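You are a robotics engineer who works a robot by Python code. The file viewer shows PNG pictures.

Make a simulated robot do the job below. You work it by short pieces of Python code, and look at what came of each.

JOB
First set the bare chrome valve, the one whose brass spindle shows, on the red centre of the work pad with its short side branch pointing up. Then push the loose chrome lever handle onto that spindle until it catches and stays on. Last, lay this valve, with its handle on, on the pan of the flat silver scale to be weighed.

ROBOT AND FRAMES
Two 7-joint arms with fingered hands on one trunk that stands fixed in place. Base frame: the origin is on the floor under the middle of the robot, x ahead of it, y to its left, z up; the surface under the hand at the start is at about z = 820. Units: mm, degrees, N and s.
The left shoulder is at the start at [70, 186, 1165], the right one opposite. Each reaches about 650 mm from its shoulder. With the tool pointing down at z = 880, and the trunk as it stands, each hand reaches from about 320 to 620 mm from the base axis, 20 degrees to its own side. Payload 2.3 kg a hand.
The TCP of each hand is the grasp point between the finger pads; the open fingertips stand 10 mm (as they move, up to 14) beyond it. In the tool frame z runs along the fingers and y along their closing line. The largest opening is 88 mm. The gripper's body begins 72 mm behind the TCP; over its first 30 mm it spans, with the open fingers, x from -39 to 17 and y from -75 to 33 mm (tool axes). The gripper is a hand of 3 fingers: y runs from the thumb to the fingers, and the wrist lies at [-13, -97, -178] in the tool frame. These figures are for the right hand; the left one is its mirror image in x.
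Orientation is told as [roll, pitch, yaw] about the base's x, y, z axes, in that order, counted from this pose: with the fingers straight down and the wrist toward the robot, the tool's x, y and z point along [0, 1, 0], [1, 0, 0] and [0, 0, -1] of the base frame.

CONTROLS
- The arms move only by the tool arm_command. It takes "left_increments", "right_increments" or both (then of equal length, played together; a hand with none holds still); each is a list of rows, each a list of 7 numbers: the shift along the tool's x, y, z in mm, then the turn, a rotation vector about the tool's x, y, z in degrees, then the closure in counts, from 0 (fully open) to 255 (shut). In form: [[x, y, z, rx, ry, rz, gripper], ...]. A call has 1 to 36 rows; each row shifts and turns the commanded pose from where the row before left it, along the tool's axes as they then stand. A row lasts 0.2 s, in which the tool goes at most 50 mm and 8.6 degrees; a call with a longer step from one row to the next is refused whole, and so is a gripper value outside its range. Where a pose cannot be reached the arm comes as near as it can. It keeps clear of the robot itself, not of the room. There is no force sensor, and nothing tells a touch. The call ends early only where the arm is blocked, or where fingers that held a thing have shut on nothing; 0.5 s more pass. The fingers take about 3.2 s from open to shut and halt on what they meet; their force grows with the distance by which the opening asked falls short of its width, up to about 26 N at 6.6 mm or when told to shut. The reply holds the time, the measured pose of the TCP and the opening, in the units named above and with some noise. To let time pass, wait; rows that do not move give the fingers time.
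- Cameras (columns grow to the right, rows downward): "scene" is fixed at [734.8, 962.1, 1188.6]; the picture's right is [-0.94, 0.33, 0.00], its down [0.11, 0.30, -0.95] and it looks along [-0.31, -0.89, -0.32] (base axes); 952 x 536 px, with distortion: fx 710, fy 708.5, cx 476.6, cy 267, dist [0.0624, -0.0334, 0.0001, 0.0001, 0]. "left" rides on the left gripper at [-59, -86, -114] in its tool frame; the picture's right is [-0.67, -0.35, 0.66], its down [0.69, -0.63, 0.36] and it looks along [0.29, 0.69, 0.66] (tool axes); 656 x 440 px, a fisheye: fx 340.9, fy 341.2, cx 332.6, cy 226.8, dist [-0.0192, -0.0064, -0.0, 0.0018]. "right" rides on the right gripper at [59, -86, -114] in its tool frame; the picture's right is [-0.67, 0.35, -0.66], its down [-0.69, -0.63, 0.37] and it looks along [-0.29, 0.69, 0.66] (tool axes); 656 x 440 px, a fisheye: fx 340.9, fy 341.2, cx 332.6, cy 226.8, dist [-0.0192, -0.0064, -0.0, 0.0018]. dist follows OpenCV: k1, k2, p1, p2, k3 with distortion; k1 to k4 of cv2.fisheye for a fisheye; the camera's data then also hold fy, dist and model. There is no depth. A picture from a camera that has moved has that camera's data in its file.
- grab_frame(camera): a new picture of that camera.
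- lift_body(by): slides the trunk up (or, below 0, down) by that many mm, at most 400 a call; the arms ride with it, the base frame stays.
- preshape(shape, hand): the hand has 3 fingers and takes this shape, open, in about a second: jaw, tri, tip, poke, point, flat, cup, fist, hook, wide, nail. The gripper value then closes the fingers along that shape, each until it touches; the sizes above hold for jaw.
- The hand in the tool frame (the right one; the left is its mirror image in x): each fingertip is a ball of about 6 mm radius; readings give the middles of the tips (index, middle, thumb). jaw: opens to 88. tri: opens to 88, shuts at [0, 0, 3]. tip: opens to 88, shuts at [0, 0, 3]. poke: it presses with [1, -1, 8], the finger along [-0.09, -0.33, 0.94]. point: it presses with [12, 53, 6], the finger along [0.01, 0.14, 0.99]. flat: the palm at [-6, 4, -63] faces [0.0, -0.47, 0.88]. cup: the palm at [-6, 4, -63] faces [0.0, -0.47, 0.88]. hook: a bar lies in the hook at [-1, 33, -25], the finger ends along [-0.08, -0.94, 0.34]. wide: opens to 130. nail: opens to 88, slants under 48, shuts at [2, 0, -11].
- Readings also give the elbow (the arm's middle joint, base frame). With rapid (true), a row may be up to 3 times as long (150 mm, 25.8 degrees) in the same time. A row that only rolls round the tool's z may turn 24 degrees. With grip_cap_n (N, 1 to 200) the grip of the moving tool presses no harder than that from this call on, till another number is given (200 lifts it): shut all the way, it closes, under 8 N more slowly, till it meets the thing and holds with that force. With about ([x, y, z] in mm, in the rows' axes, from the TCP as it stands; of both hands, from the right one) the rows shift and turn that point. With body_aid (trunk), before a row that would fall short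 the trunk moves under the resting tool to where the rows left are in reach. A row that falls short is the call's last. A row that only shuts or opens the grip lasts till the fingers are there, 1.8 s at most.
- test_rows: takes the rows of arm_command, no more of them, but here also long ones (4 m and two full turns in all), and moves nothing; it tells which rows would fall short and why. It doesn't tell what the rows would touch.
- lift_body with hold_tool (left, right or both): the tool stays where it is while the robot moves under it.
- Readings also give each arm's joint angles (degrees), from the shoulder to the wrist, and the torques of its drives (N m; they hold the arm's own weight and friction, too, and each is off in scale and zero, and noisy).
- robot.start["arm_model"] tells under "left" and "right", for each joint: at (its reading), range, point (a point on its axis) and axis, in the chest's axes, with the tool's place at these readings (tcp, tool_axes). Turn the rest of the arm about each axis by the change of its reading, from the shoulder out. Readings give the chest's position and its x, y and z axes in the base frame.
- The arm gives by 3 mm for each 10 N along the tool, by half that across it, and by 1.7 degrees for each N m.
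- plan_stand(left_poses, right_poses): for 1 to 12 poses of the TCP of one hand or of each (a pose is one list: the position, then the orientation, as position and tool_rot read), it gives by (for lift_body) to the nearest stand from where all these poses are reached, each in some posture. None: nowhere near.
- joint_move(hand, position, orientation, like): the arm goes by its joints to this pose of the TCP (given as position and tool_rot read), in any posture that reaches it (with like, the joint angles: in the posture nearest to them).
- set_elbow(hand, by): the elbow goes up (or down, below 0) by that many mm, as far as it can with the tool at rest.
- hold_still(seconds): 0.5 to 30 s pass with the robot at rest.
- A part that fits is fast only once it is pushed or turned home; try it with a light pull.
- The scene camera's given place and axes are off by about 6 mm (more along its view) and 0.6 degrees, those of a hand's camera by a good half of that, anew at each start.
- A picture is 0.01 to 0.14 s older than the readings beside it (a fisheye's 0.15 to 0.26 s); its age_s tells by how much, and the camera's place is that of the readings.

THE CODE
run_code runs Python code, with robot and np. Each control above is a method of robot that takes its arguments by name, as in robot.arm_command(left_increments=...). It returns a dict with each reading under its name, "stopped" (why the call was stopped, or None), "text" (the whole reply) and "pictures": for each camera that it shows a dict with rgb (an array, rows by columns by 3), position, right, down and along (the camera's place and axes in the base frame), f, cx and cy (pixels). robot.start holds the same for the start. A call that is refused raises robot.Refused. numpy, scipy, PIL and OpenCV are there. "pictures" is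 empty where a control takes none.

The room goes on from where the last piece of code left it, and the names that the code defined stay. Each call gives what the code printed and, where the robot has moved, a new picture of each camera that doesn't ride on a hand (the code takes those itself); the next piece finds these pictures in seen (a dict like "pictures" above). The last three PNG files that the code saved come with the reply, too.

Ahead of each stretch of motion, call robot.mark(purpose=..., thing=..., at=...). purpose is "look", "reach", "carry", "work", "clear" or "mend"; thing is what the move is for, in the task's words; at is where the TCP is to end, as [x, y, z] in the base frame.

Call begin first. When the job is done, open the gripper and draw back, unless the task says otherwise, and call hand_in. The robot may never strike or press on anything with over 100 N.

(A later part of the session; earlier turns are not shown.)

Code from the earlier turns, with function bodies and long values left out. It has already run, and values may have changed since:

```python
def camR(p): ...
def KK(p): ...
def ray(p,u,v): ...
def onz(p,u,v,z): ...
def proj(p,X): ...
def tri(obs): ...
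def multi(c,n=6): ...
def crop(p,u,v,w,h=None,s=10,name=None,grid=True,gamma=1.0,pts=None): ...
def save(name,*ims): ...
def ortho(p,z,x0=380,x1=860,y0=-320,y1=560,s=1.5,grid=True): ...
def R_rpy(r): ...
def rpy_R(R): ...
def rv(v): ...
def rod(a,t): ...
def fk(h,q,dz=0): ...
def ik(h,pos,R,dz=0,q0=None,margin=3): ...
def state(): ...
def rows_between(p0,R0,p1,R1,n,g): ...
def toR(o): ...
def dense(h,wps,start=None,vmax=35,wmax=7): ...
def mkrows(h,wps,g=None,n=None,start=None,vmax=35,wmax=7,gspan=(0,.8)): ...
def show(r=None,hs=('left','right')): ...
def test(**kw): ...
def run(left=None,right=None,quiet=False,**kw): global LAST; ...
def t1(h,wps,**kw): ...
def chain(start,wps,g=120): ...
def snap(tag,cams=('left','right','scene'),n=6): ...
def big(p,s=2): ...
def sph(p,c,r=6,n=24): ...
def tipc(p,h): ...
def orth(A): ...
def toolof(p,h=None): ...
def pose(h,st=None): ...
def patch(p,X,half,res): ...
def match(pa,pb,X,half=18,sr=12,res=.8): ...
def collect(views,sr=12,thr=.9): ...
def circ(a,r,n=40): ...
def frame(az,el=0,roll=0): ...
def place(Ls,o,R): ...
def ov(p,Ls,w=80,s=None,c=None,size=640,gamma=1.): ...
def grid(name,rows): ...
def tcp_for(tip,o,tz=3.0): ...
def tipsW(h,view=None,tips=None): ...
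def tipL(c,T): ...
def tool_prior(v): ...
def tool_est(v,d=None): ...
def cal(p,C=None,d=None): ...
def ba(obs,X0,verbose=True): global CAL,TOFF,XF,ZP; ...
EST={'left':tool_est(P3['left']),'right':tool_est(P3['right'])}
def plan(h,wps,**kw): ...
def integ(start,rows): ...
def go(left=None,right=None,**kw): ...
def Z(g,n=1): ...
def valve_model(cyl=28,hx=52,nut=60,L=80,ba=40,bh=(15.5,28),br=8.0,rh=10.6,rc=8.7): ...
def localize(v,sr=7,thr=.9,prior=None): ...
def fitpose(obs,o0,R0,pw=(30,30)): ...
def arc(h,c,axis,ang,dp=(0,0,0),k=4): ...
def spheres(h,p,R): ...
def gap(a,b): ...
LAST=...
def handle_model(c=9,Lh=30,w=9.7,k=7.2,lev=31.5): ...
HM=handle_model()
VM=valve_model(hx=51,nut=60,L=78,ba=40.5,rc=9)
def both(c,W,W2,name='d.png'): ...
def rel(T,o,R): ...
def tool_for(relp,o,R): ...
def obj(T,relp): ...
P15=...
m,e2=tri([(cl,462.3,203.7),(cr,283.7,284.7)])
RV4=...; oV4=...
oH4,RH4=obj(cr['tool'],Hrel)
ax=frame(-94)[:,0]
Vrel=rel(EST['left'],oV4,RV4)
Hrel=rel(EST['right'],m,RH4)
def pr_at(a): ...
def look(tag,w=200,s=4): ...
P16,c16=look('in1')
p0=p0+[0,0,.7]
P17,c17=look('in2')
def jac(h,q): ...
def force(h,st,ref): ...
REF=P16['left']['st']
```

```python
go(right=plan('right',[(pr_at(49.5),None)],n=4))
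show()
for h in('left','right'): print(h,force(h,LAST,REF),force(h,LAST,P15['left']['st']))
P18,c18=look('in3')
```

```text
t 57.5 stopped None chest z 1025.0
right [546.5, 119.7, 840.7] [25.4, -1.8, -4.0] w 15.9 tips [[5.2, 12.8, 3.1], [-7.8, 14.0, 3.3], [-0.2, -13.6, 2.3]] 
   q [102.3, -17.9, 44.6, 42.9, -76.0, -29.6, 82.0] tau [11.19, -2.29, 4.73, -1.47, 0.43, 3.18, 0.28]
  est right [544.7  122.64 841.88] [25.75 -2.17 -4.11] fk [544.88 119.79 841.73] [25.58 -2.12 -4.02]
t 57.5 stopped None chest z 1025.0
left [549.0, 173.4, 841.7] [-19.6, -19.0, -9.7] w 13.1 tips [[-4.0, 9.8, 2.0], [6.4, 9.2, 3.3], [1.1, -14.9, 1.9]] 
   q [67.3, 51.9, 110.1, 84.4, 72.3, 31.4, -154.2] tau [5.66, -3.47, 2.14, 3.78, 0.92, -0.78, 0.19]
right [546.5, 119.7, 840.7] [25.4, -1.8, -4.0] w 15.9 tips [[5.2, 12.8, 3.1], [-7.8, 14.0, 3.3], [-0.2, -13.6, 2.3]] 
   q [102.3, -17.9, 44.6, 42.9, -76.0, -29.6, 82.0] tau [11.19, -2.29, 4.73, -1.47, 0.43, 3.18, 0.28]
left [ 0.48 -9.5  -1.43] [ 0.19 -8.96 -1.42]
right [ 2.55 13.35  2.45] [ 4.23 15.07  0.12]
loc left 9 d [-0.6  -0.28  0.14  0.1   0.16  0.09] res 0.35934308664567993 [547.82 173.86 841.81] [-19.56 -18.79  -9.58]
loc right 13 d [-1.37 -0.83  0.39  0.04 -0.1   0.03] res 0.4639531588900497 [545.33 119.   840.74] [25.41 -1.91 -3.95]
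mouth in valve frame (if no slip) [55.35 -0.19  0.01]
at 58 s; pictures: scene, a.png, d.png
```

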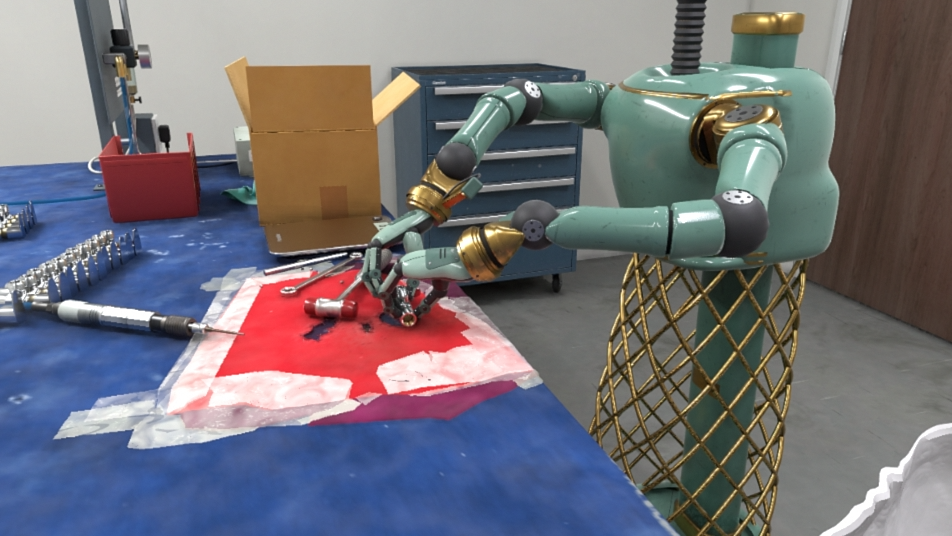

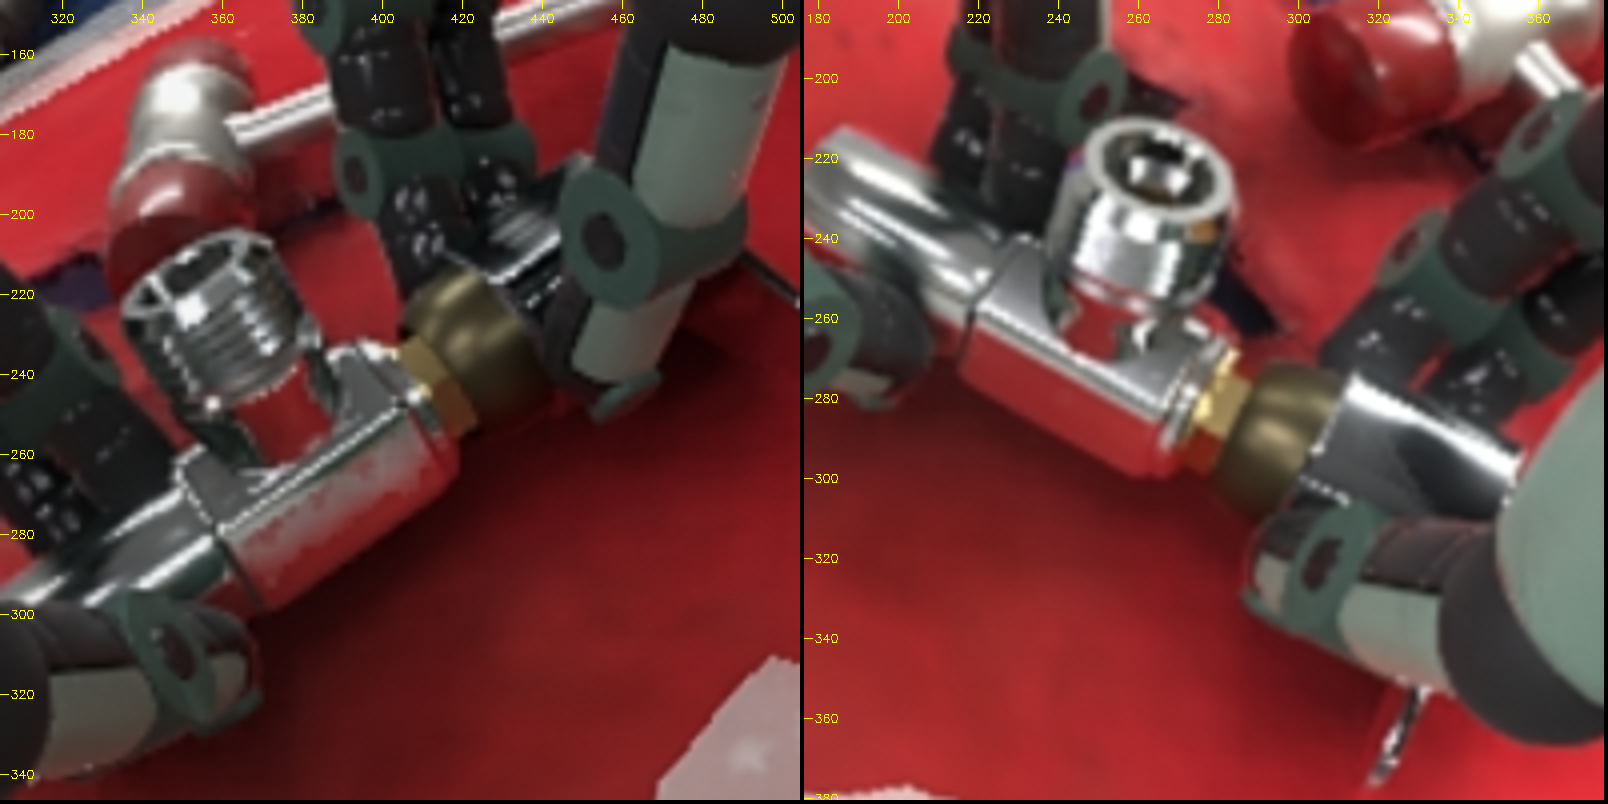

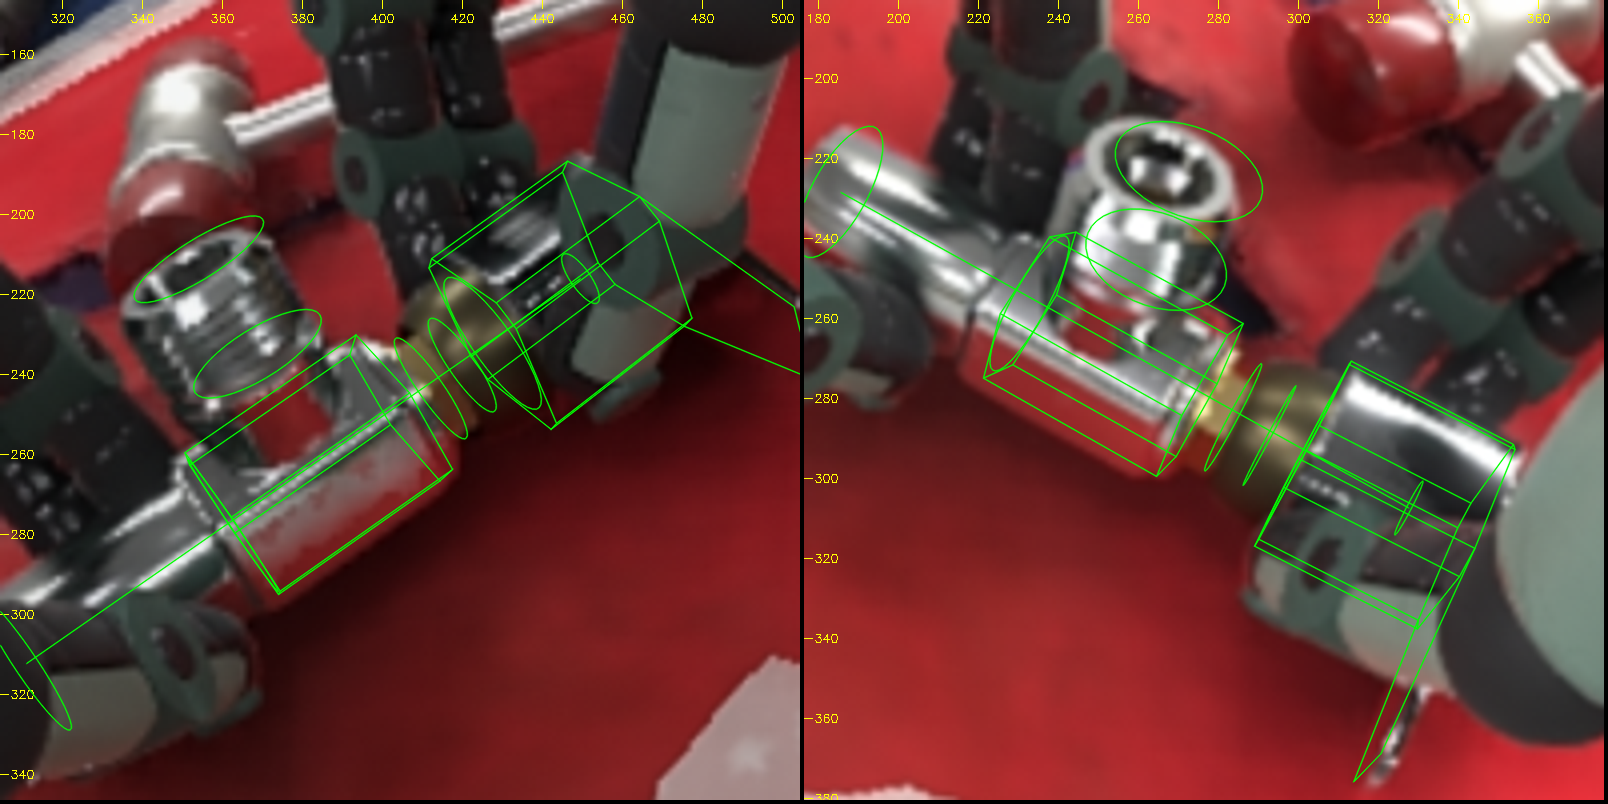

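```python
rows=plan('right',[(pr_at(44.5),None)],n=4)
print(gap(c18['left']['tool'],(c18['right']['tool'][0]-10*ax,c18['right']['tool'][1])))
if test(right=rows):
    go(right=rows)
    show()
    for h in('left','right'): print(h,force(h,LAST,REF),force(h,LAST,P15['left']['st']))
    P19,c19=look('in4')
    grid('b.png',[[crop(c['right'],285,285,60,s=10) for c in(c17,c18,c19)],[crop(c['left'],417,240,60,s=10) for c in(c17,c18,c19)]])
```

```text
17.10476210122831
every row is in reach
right fingertips at the last pose, as now bent (base frame): [[558.0, 133.0, 841.0], [559.0, 122.0, 835.0], [531.0, 130.0, 839.0]]
t 58.8 stopped None chest z 1025.0
right [545.2, 125.9, 841.4] [25.4, -1.8, -4.0] w 16.0 tips [[3.4, 12.7, 1.9], [-9.0, 14.5, 2.3], [-0.5, -14.0, 2.4]] 
   q [101.3, -19.1, 45.3, 40.2, -75.2, -30.7, 80.2] tau [10.78, -3.29, 4.96, -2.02, 0.53, 3.51, 0.32]
  est right [545.04 127.63 841.88] [25.75 -2.17 -4.11] fk [545.32 124.43 842.8 ] [25.5  -2.22 -4.02]
t 58.8 stopped None chest z 1025.0
left [550.3, 174.9, 841.4] [-19.6, -19.0, -9.6] w 12.9 tips [[-4.2, 9.3, 2.4], [5.0, 9.5, 3.2], [3.0, -15.2, 2.2]] 
   q [67.3, 52.0, 110.1, 84.4, 72.5, 31.4, -154.3] tau [4.85, -4.92, 1.15, 3.67, 1.04, -0.38, 0.19]
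right [545.2, 125.9, 841.4] [25.4, -1.8, -4.0] w 16.0 tips [[3.4, 12.7, 1.9], [-9.0, 14.5, 2.3], [-0.5, -14.0, 2.4]] 
   q [101.3, -19.1, 45.3, 40.2, -75.2, -30.7, 80.2] tau [10.78, -3.29, 4.96, -2.02, 0.53, 3.51, 0.32]
left [  0.84 -10.99  -4.29] [  0.55 -10.45  -4.29]
right [ 4.91 15.83  1.47] [ 6.57 17.54 -0.83]
loc left 9 d [-0.98  0.31  0.34  0.05  0.12  0.09] res 0.31181466878247477 [548.03 175.22 842.56] [-19.62 -18.9   -9.49]
loc right 11 d [-0.37 -1.51  0.3   0.12 -0.05 -0.04] res 0.6278827192457896 [545.61 123.69 841.54] [25.51 -1.85 -4.07]
mouth in valve frame (if no slip) [52.01 -0.35  0.  ]
at 59 s; pictures: scene, a.png, d.png, b.png
```

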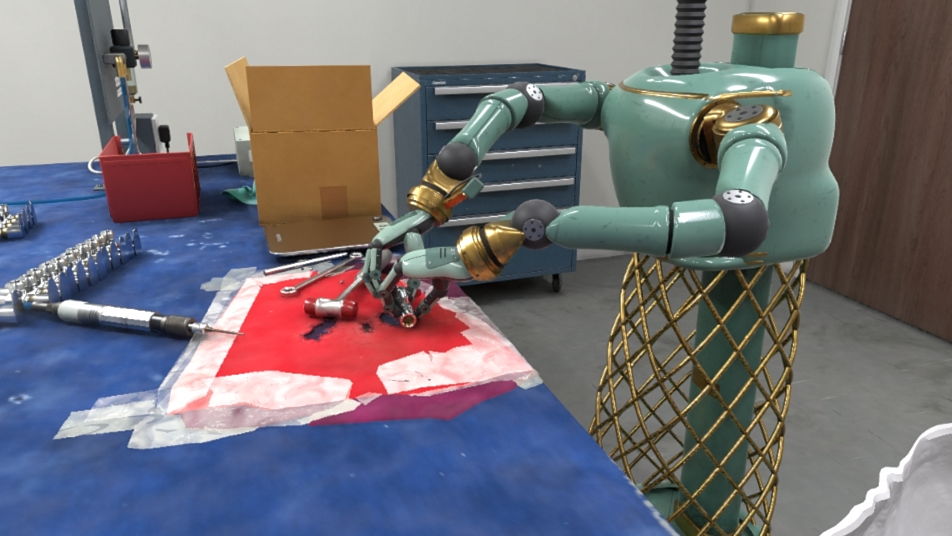

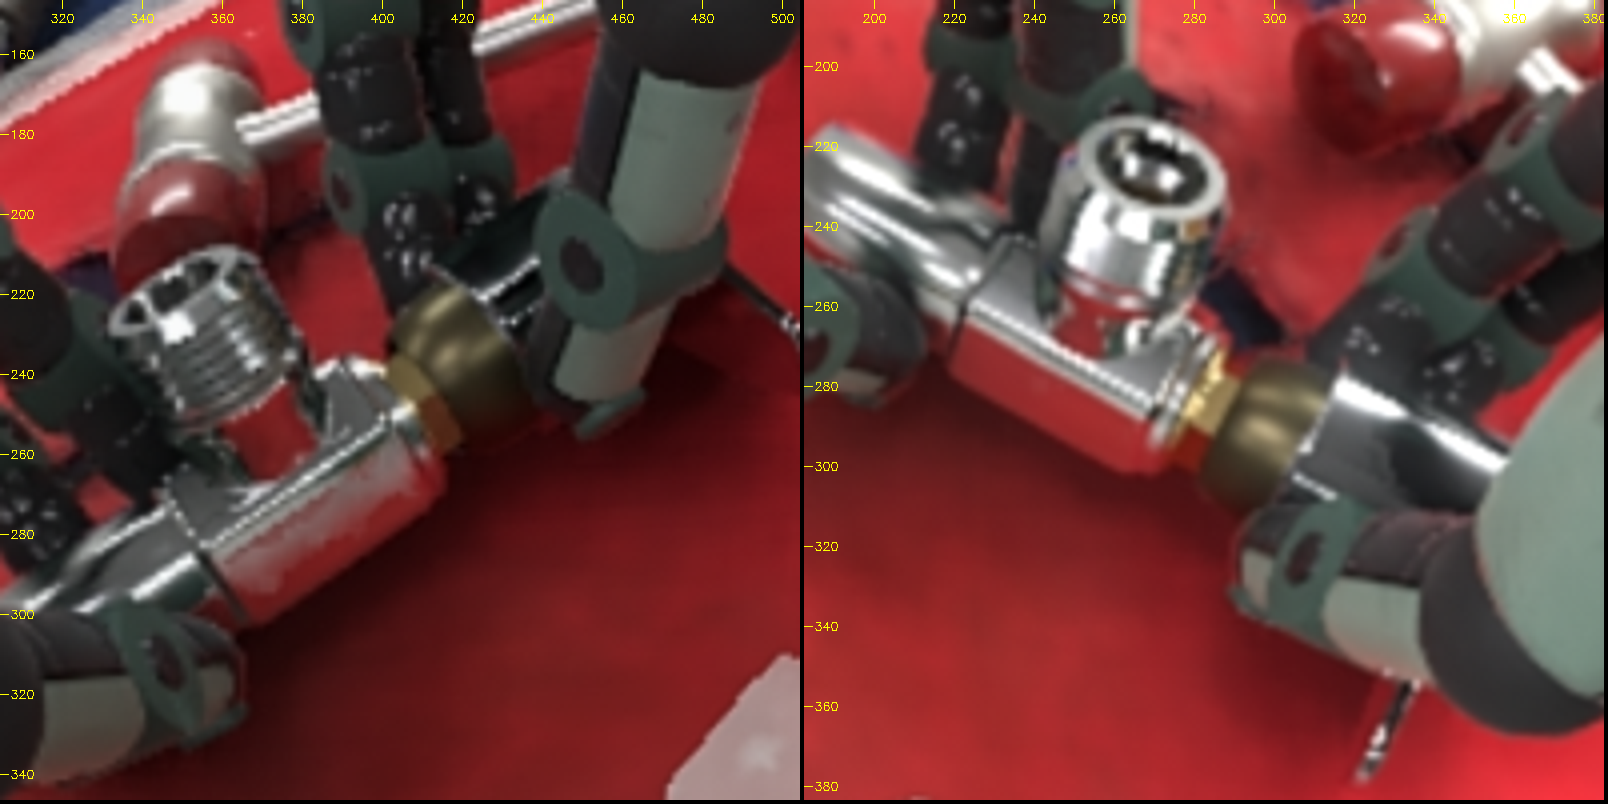

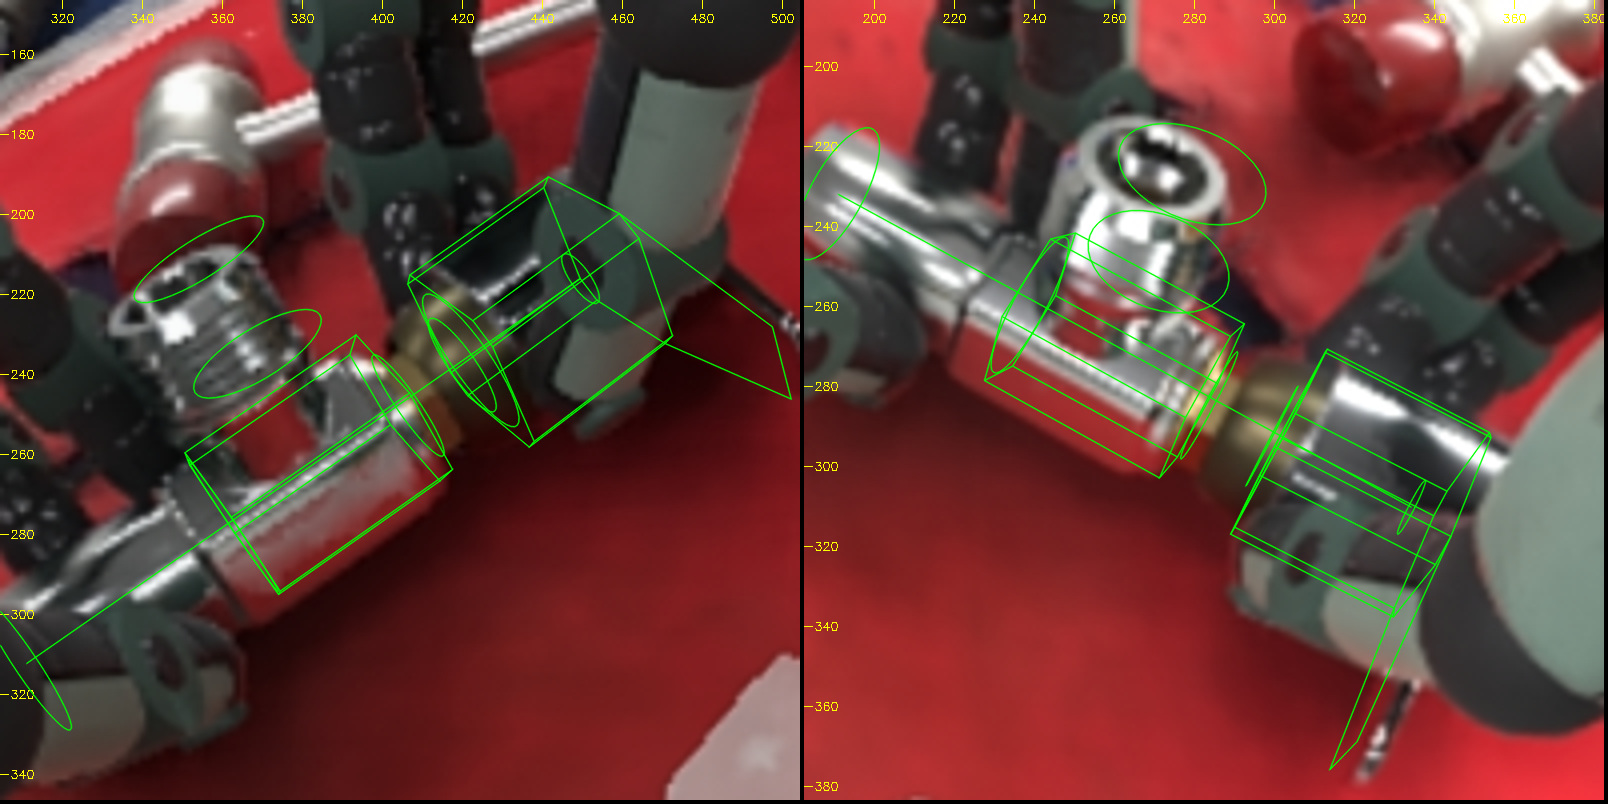

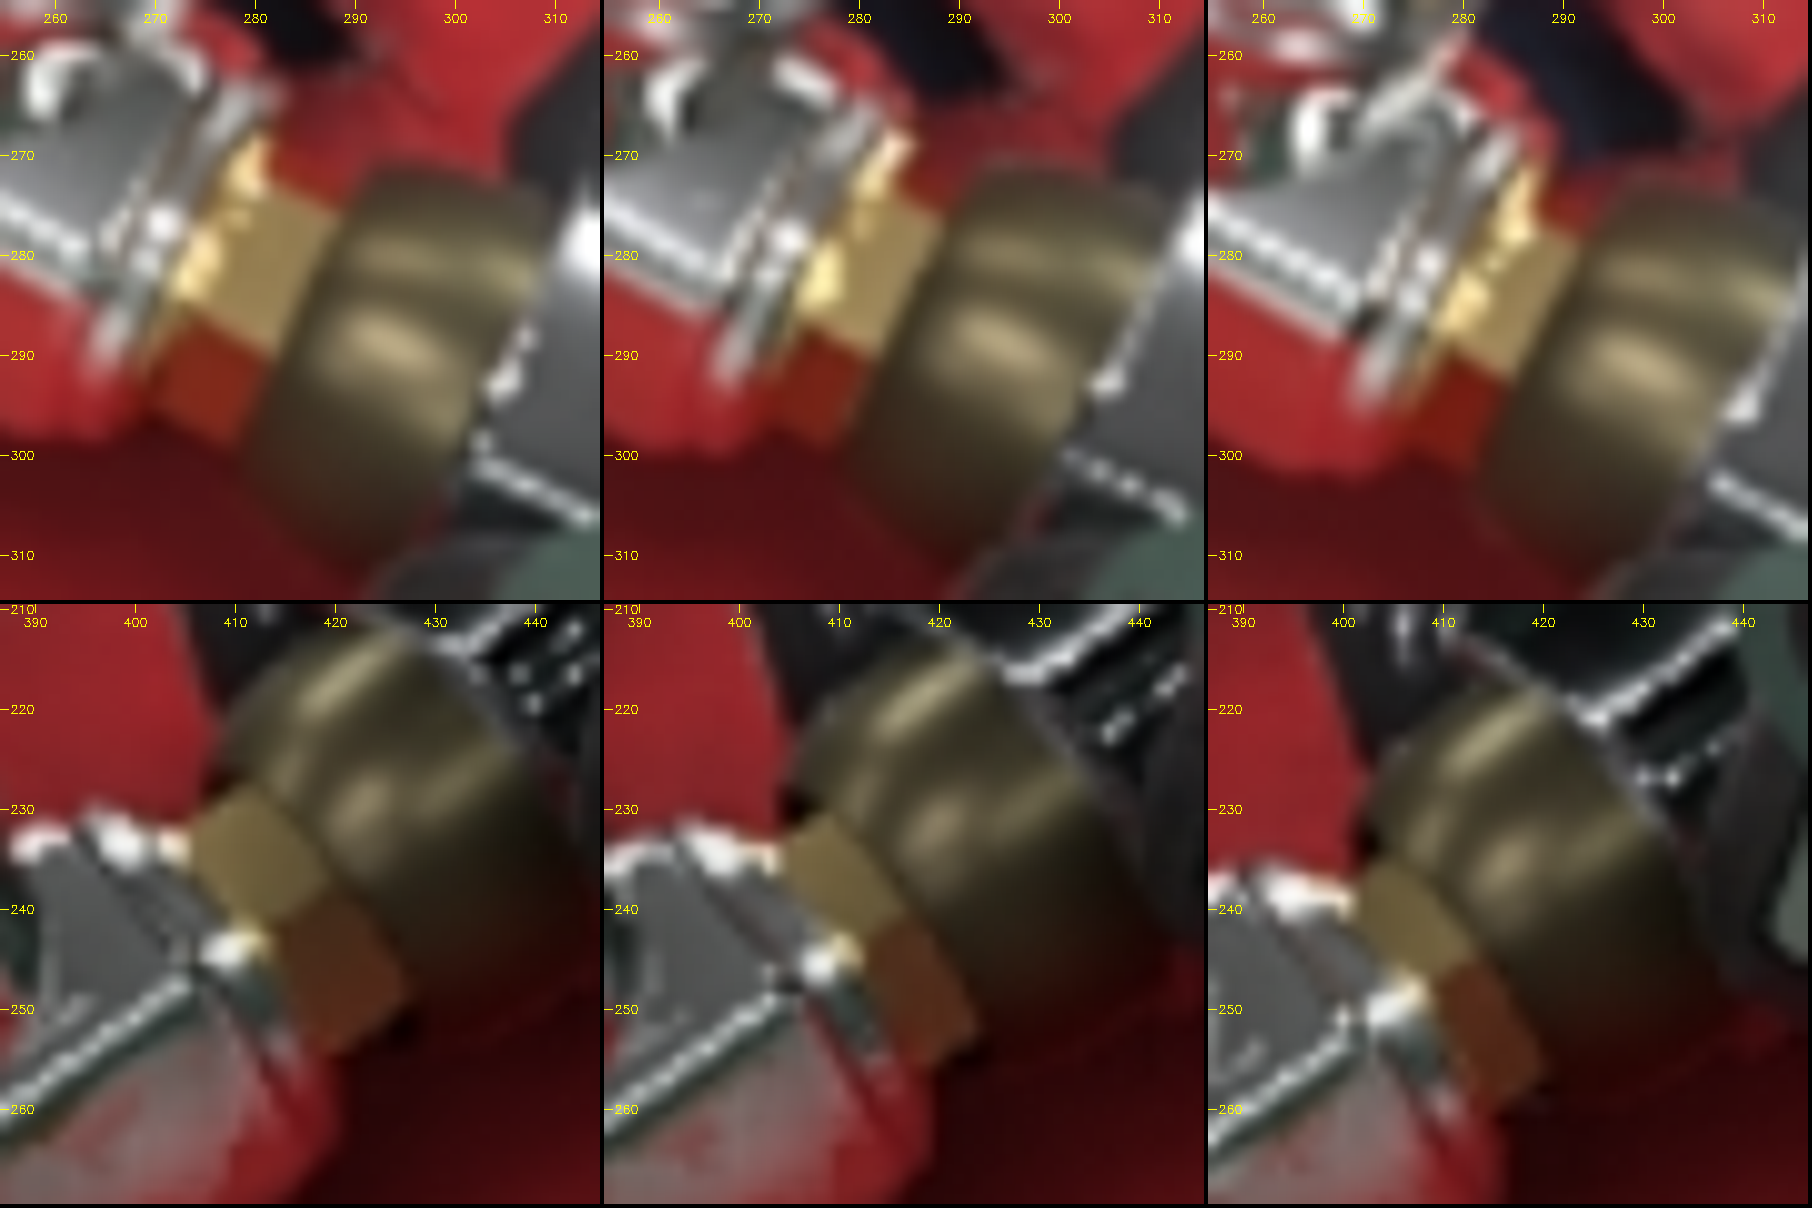

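```python
robot.mark(purpose='work',thing='light pull on the lever handle to check the catch',at=[float(x) for x in pr_at(59.5)])
go(right=plan('right',[(pr_at(59.5),None)],n=7))
show()
for h in('left','right'): print(h,force(h,LAST,REF),force(h,LAST,P15['left']['st']))
P20,c20=look('pull1')
grid('b.png',[[crop(c['right'],285,285,60,s=10) for c in(c17,c19,c20)],[crop(c['left'],417,240,60,s=10) for c in(c17,c19,c20)]])
```

```text
t 60.6 stopped None chest z 1025.5
right [544.3, 114.2, 839.1] [25.6, -1.9, -3.7] w 16.0 tips [[4.4, 13.9, 3.6], [-8.3, 12.7, 2.1], [1.7, -13.3, 1.1]] 
   q [104.2, -16.2, 43.0, 47.1, -76.7, -27.3, 84.6] tau [9.85, 1.44, 1.11, -1.94, -0.13, 0.23, -0.01]
  est right [544.   112.67 841.88] [25.75 -2.17 -4.11] fk [544.25 113.1  842.46] [25.92 -2.21 -3.77]
t 60.6 stopped None chest z 1025.5
left [549.7, 170.2, 843.2] [-19.7, -19.0, -9.8] w 13.1 tips [[-4.6, 11.0, 2.1], [6.2, 9.4, 3.2], [0.6, -14.3, 1.8]] 
   q [67.4, 51.6, 110.0, 84.6, 71.8, 31.4, -153.6] tau [5.37, 0.68, 2.05, 0.43, 0.04, -0.2, 0.05]
right [544.3, 114.2, 839.1] [25.6, -1.9, -3.7] w 16.0 tips [[4.4, 13.9, 3.6], [-8.3, 12.7, 2.1], [1.7, -13.3, 1.1]] 
   q [104.2, -16.2, 43.0, 47.1, -76.7, -27.3, 84.6] tau [9.85, 1.44, 1.11, -1.94, -0.13, 0.23, -0.01]
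left [ 1.92 -1.64 -2.37] [ 1.64 -1.11 -2.36]
right [-1.24 -1.87  1.49] [ 0.48 -0.14 -0.89]
loc left 9 d [-0.91  1.06  0.4   0.03  0.08  0.04] res 0.40825945951206677 [547.5  171.72 842.57] [-19.75 -18.9   -9.81]
loc right 11 d [-1.11  1.19  1.32 -0.    0.06 -0.01] res 0.28126845906541575 [544.32 114.94 841.45] [25.71 -1.86 -3.7 ]
mouth in valve frame (if no slip) [57.28 -0.59 -0.17]
at 61 s; pictures: scene, a.png, d.png, b.png
```

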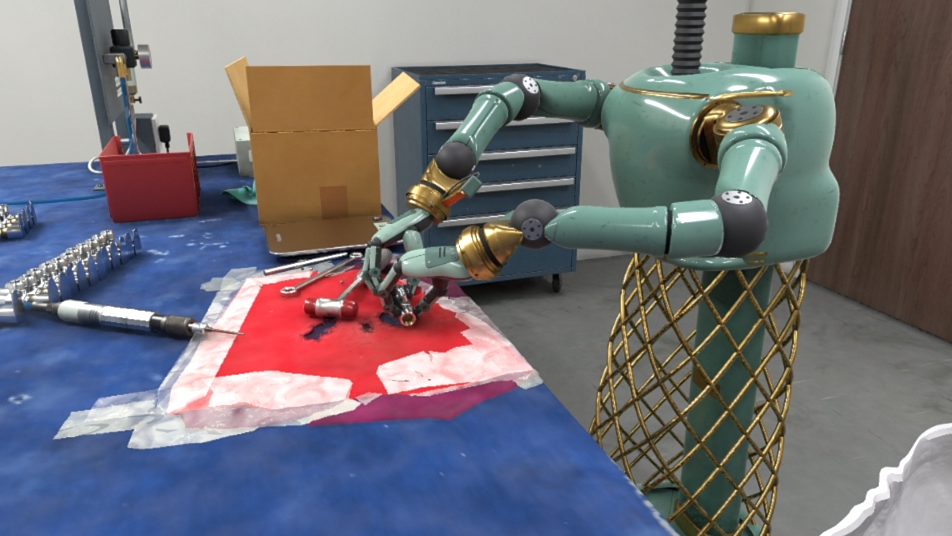

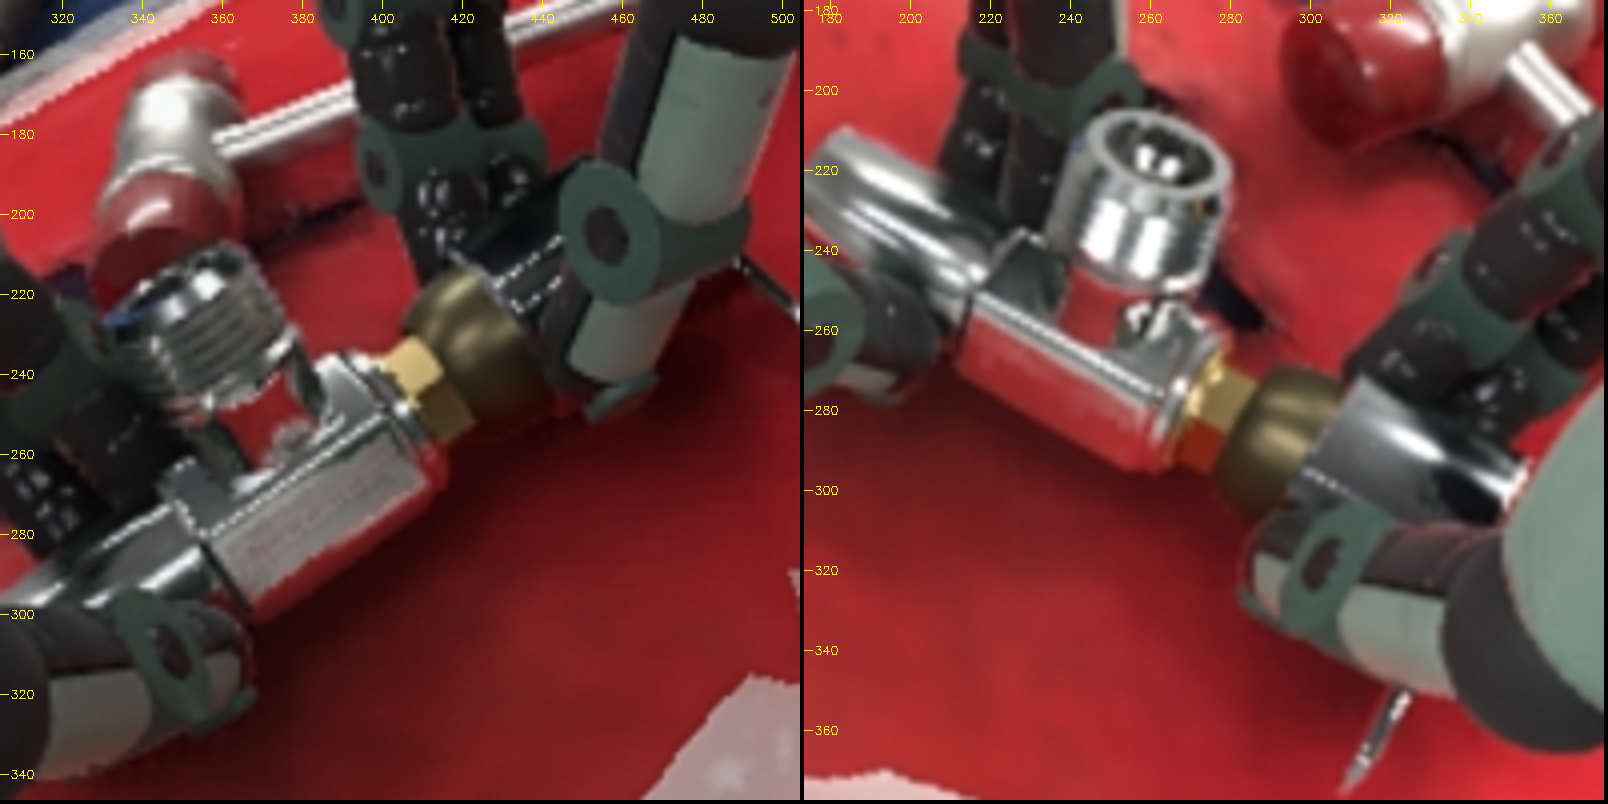

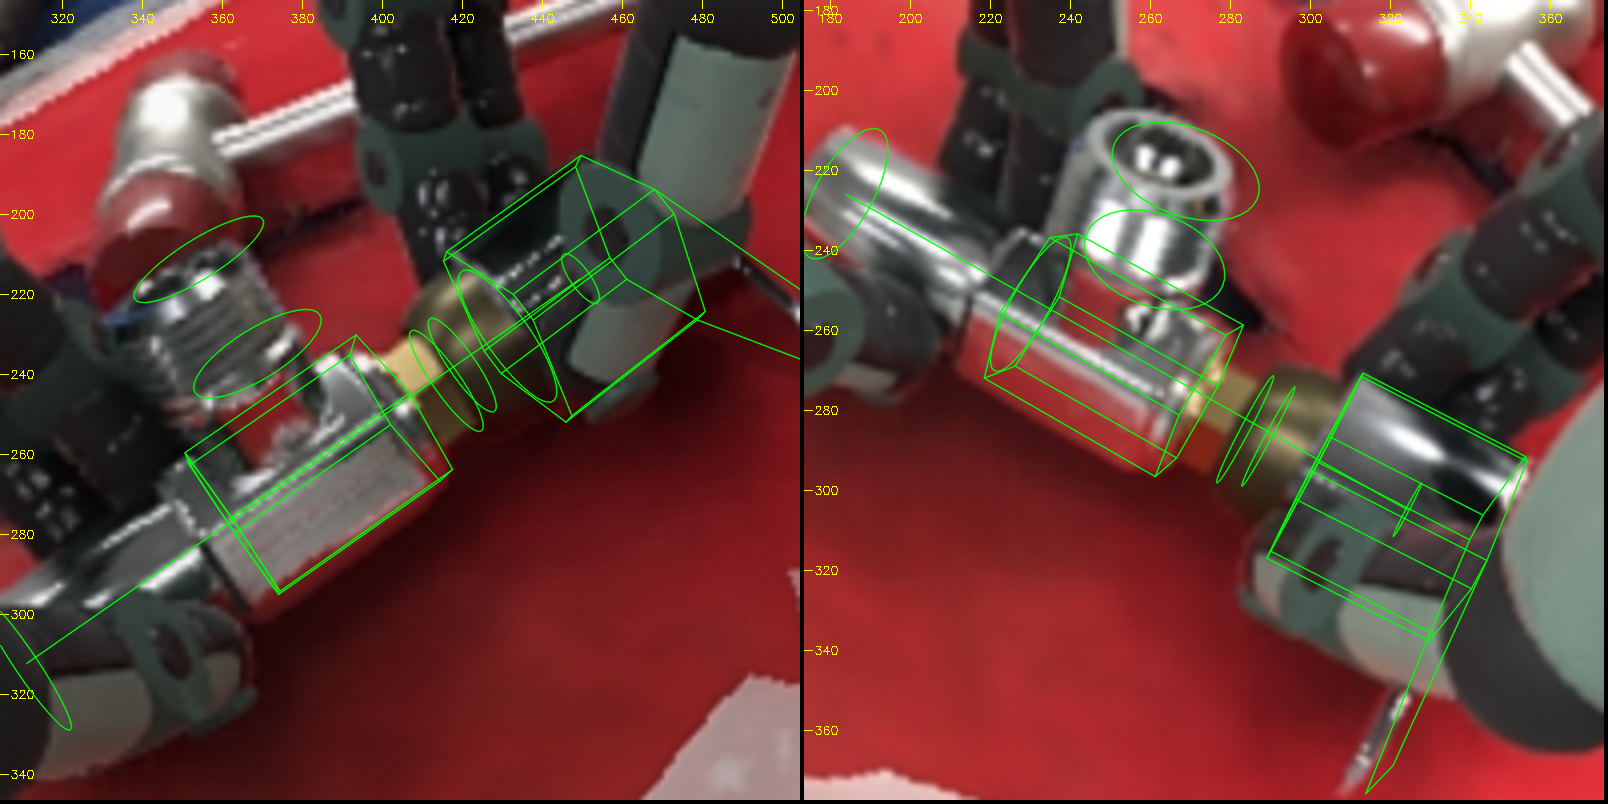

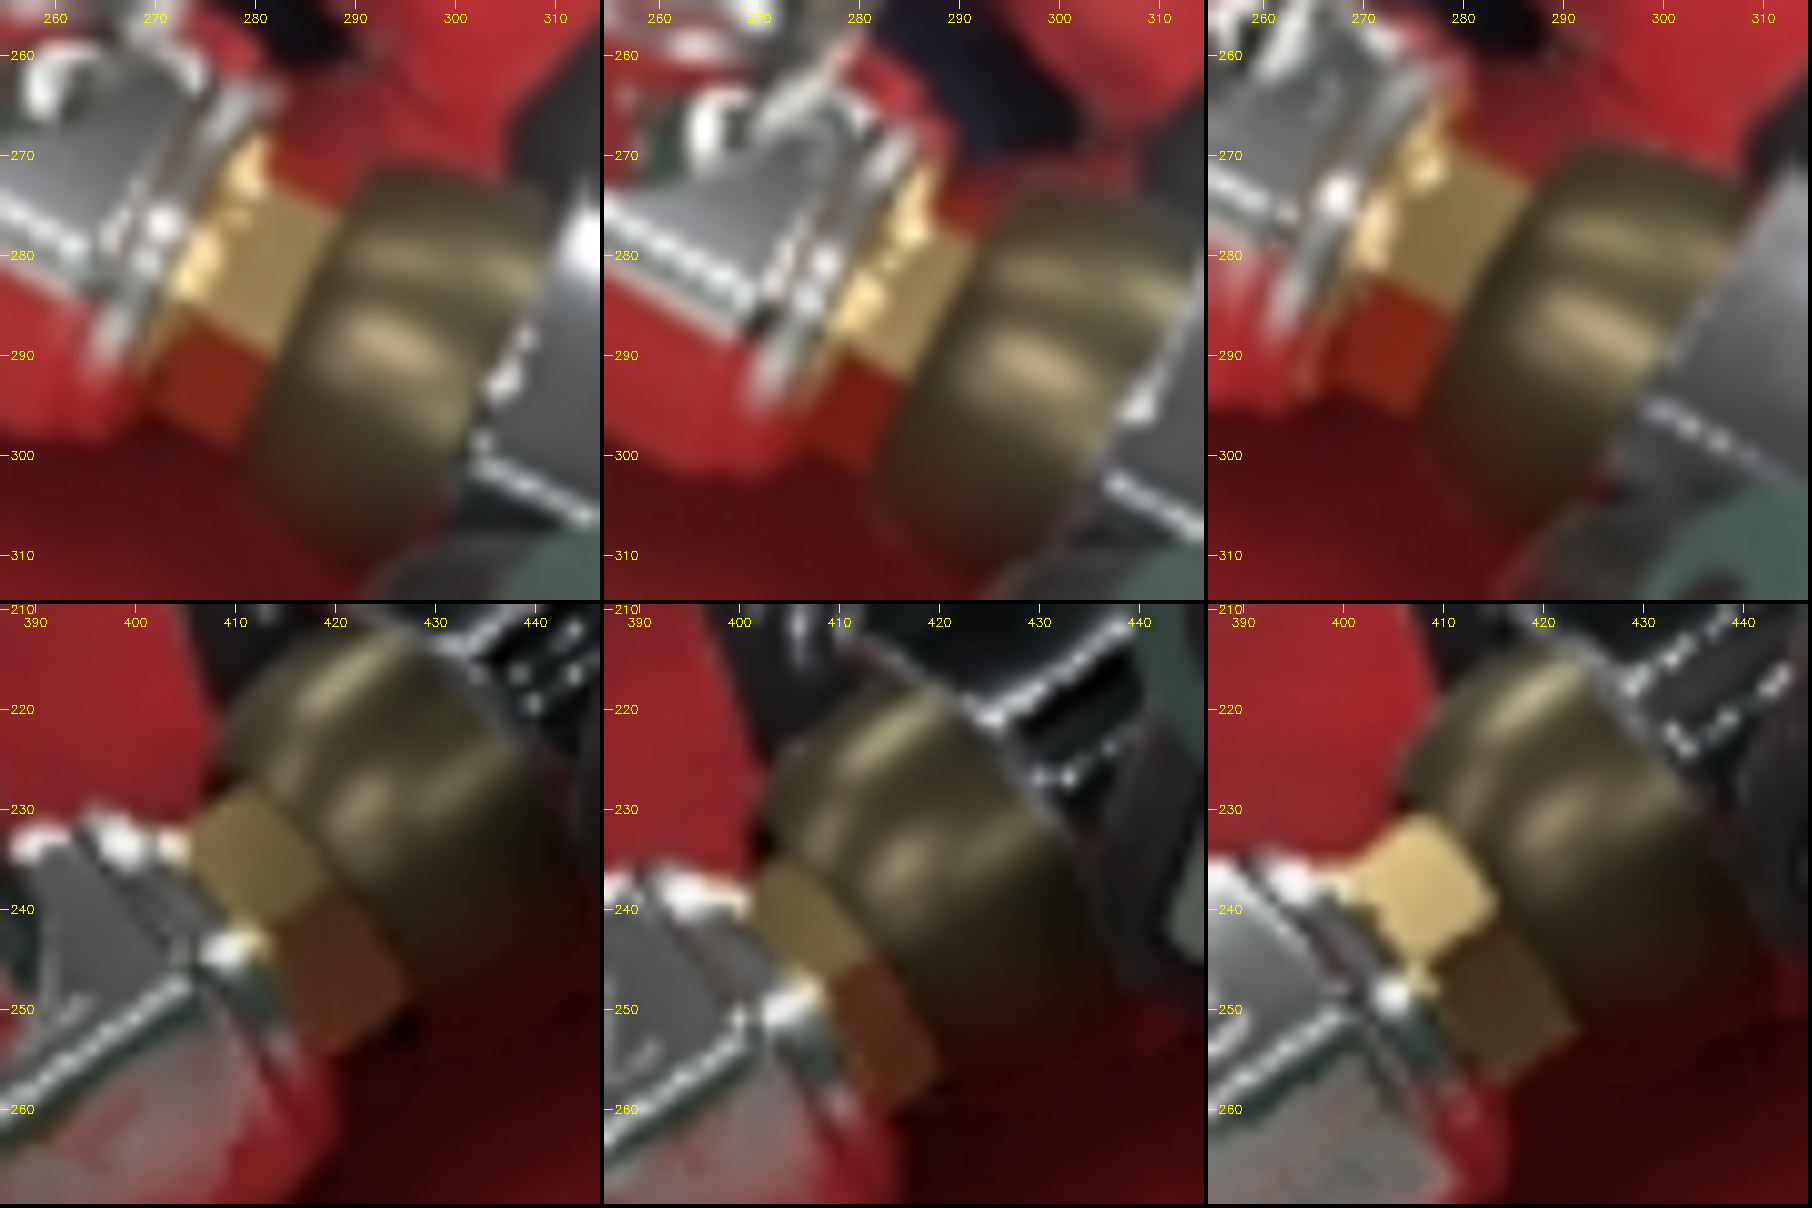

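```python
robot.mark(purpose='work',thing='light pull on the lever handle to check the catch',at=[float(x) for x in pr_at(64)])
go(right=plan('right',[(pr_at(64),None)],n=3))
show()
for h in('left','right'): print(h,force(h,LAST,REF),force(h,LAST,P20['left']['st']))
P21,c21=look('pull2')
grid('b.png',[[crop(c['right'],285,285,60,s=10) for c in(c19,c20,c21)],[crop(c['left'],417,240,60,s=10) for c in(c19,c20,c21)]])
```

```text
t 61.7 stopped None chest z 1025.5
right [545.5, 108.2, 839.9] [25.6, -1.9, -3.8] w 15.9 tips [[3.1, 13.7, 2.5], [-8.3, 12.7, 2.1], [1.7, -13.3, 1.1]] 
   q [105.4, -15.4, 42.1, 49.5, -77.3, -26.3, 86.4] tau [10.0, 0.57, 1.67, -1.35, 0.07, 0.34, 0.0]
  est right [543.68 108.18 841.88] [25.75 -2.17 -4.11] fk [543.2  109.22 842.74] [25.95 -2.18 -3.79]
t 61.7 stopped None chest z 1025.5
left [549.6, 170.3, 843.3] [-19.7, -19.0, -9.9] w 12.2 tips [[-4.0, 10.9, 2.3], [9.6, 10.4, 2.9], [-0.9, -14.0, 1.9]] 
   q [67.4, 51.6, 110.0, 84.7, 72.0, 31.4, -153.8] tau [5.49, 1.15, 2.09, 0.51, 0.09, -0.21, 0.07]
right [545.5, 108.2, 839.9] [25.6, -1.9, -3.8] w 15.9 tips [[3.1, 13.7, 2.5], [-8.3, 12.7, 2.1], [1.7, -13.3, 1.1]] 
   q [105.4, -15.4, 42.1, 49.5, -77.3, -26.3, 86.4] tau [10.0, 0.57, 1.67, -1.35, 0.07, 0.34, 0.0]
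left [ 0.83 -1.26 -1.61] [-1.08  0.39  0.76]
right [-4.45 -1.8   2.92] [-3.21  0.07  1.4 ]
loc left 9 d [-1.12  0.55  0.21  0.03  0.05  0.09] res 0.3400765990825221 [547.19 171.31 842.49] [-19.73 -18.93  -9.85]
loc right 13 d [-1.62  0.75  0.77 -0.01 -0.09 -0.02] res 0.4343770147200985 [543.85 109.28 840.93] [25.66 -2.01 -3.74]
mouth in valve frame (if no slip) [62.53 -0.25 -0.55]
at 62 s; pictures: scene, a.png, d.png, b.png
```

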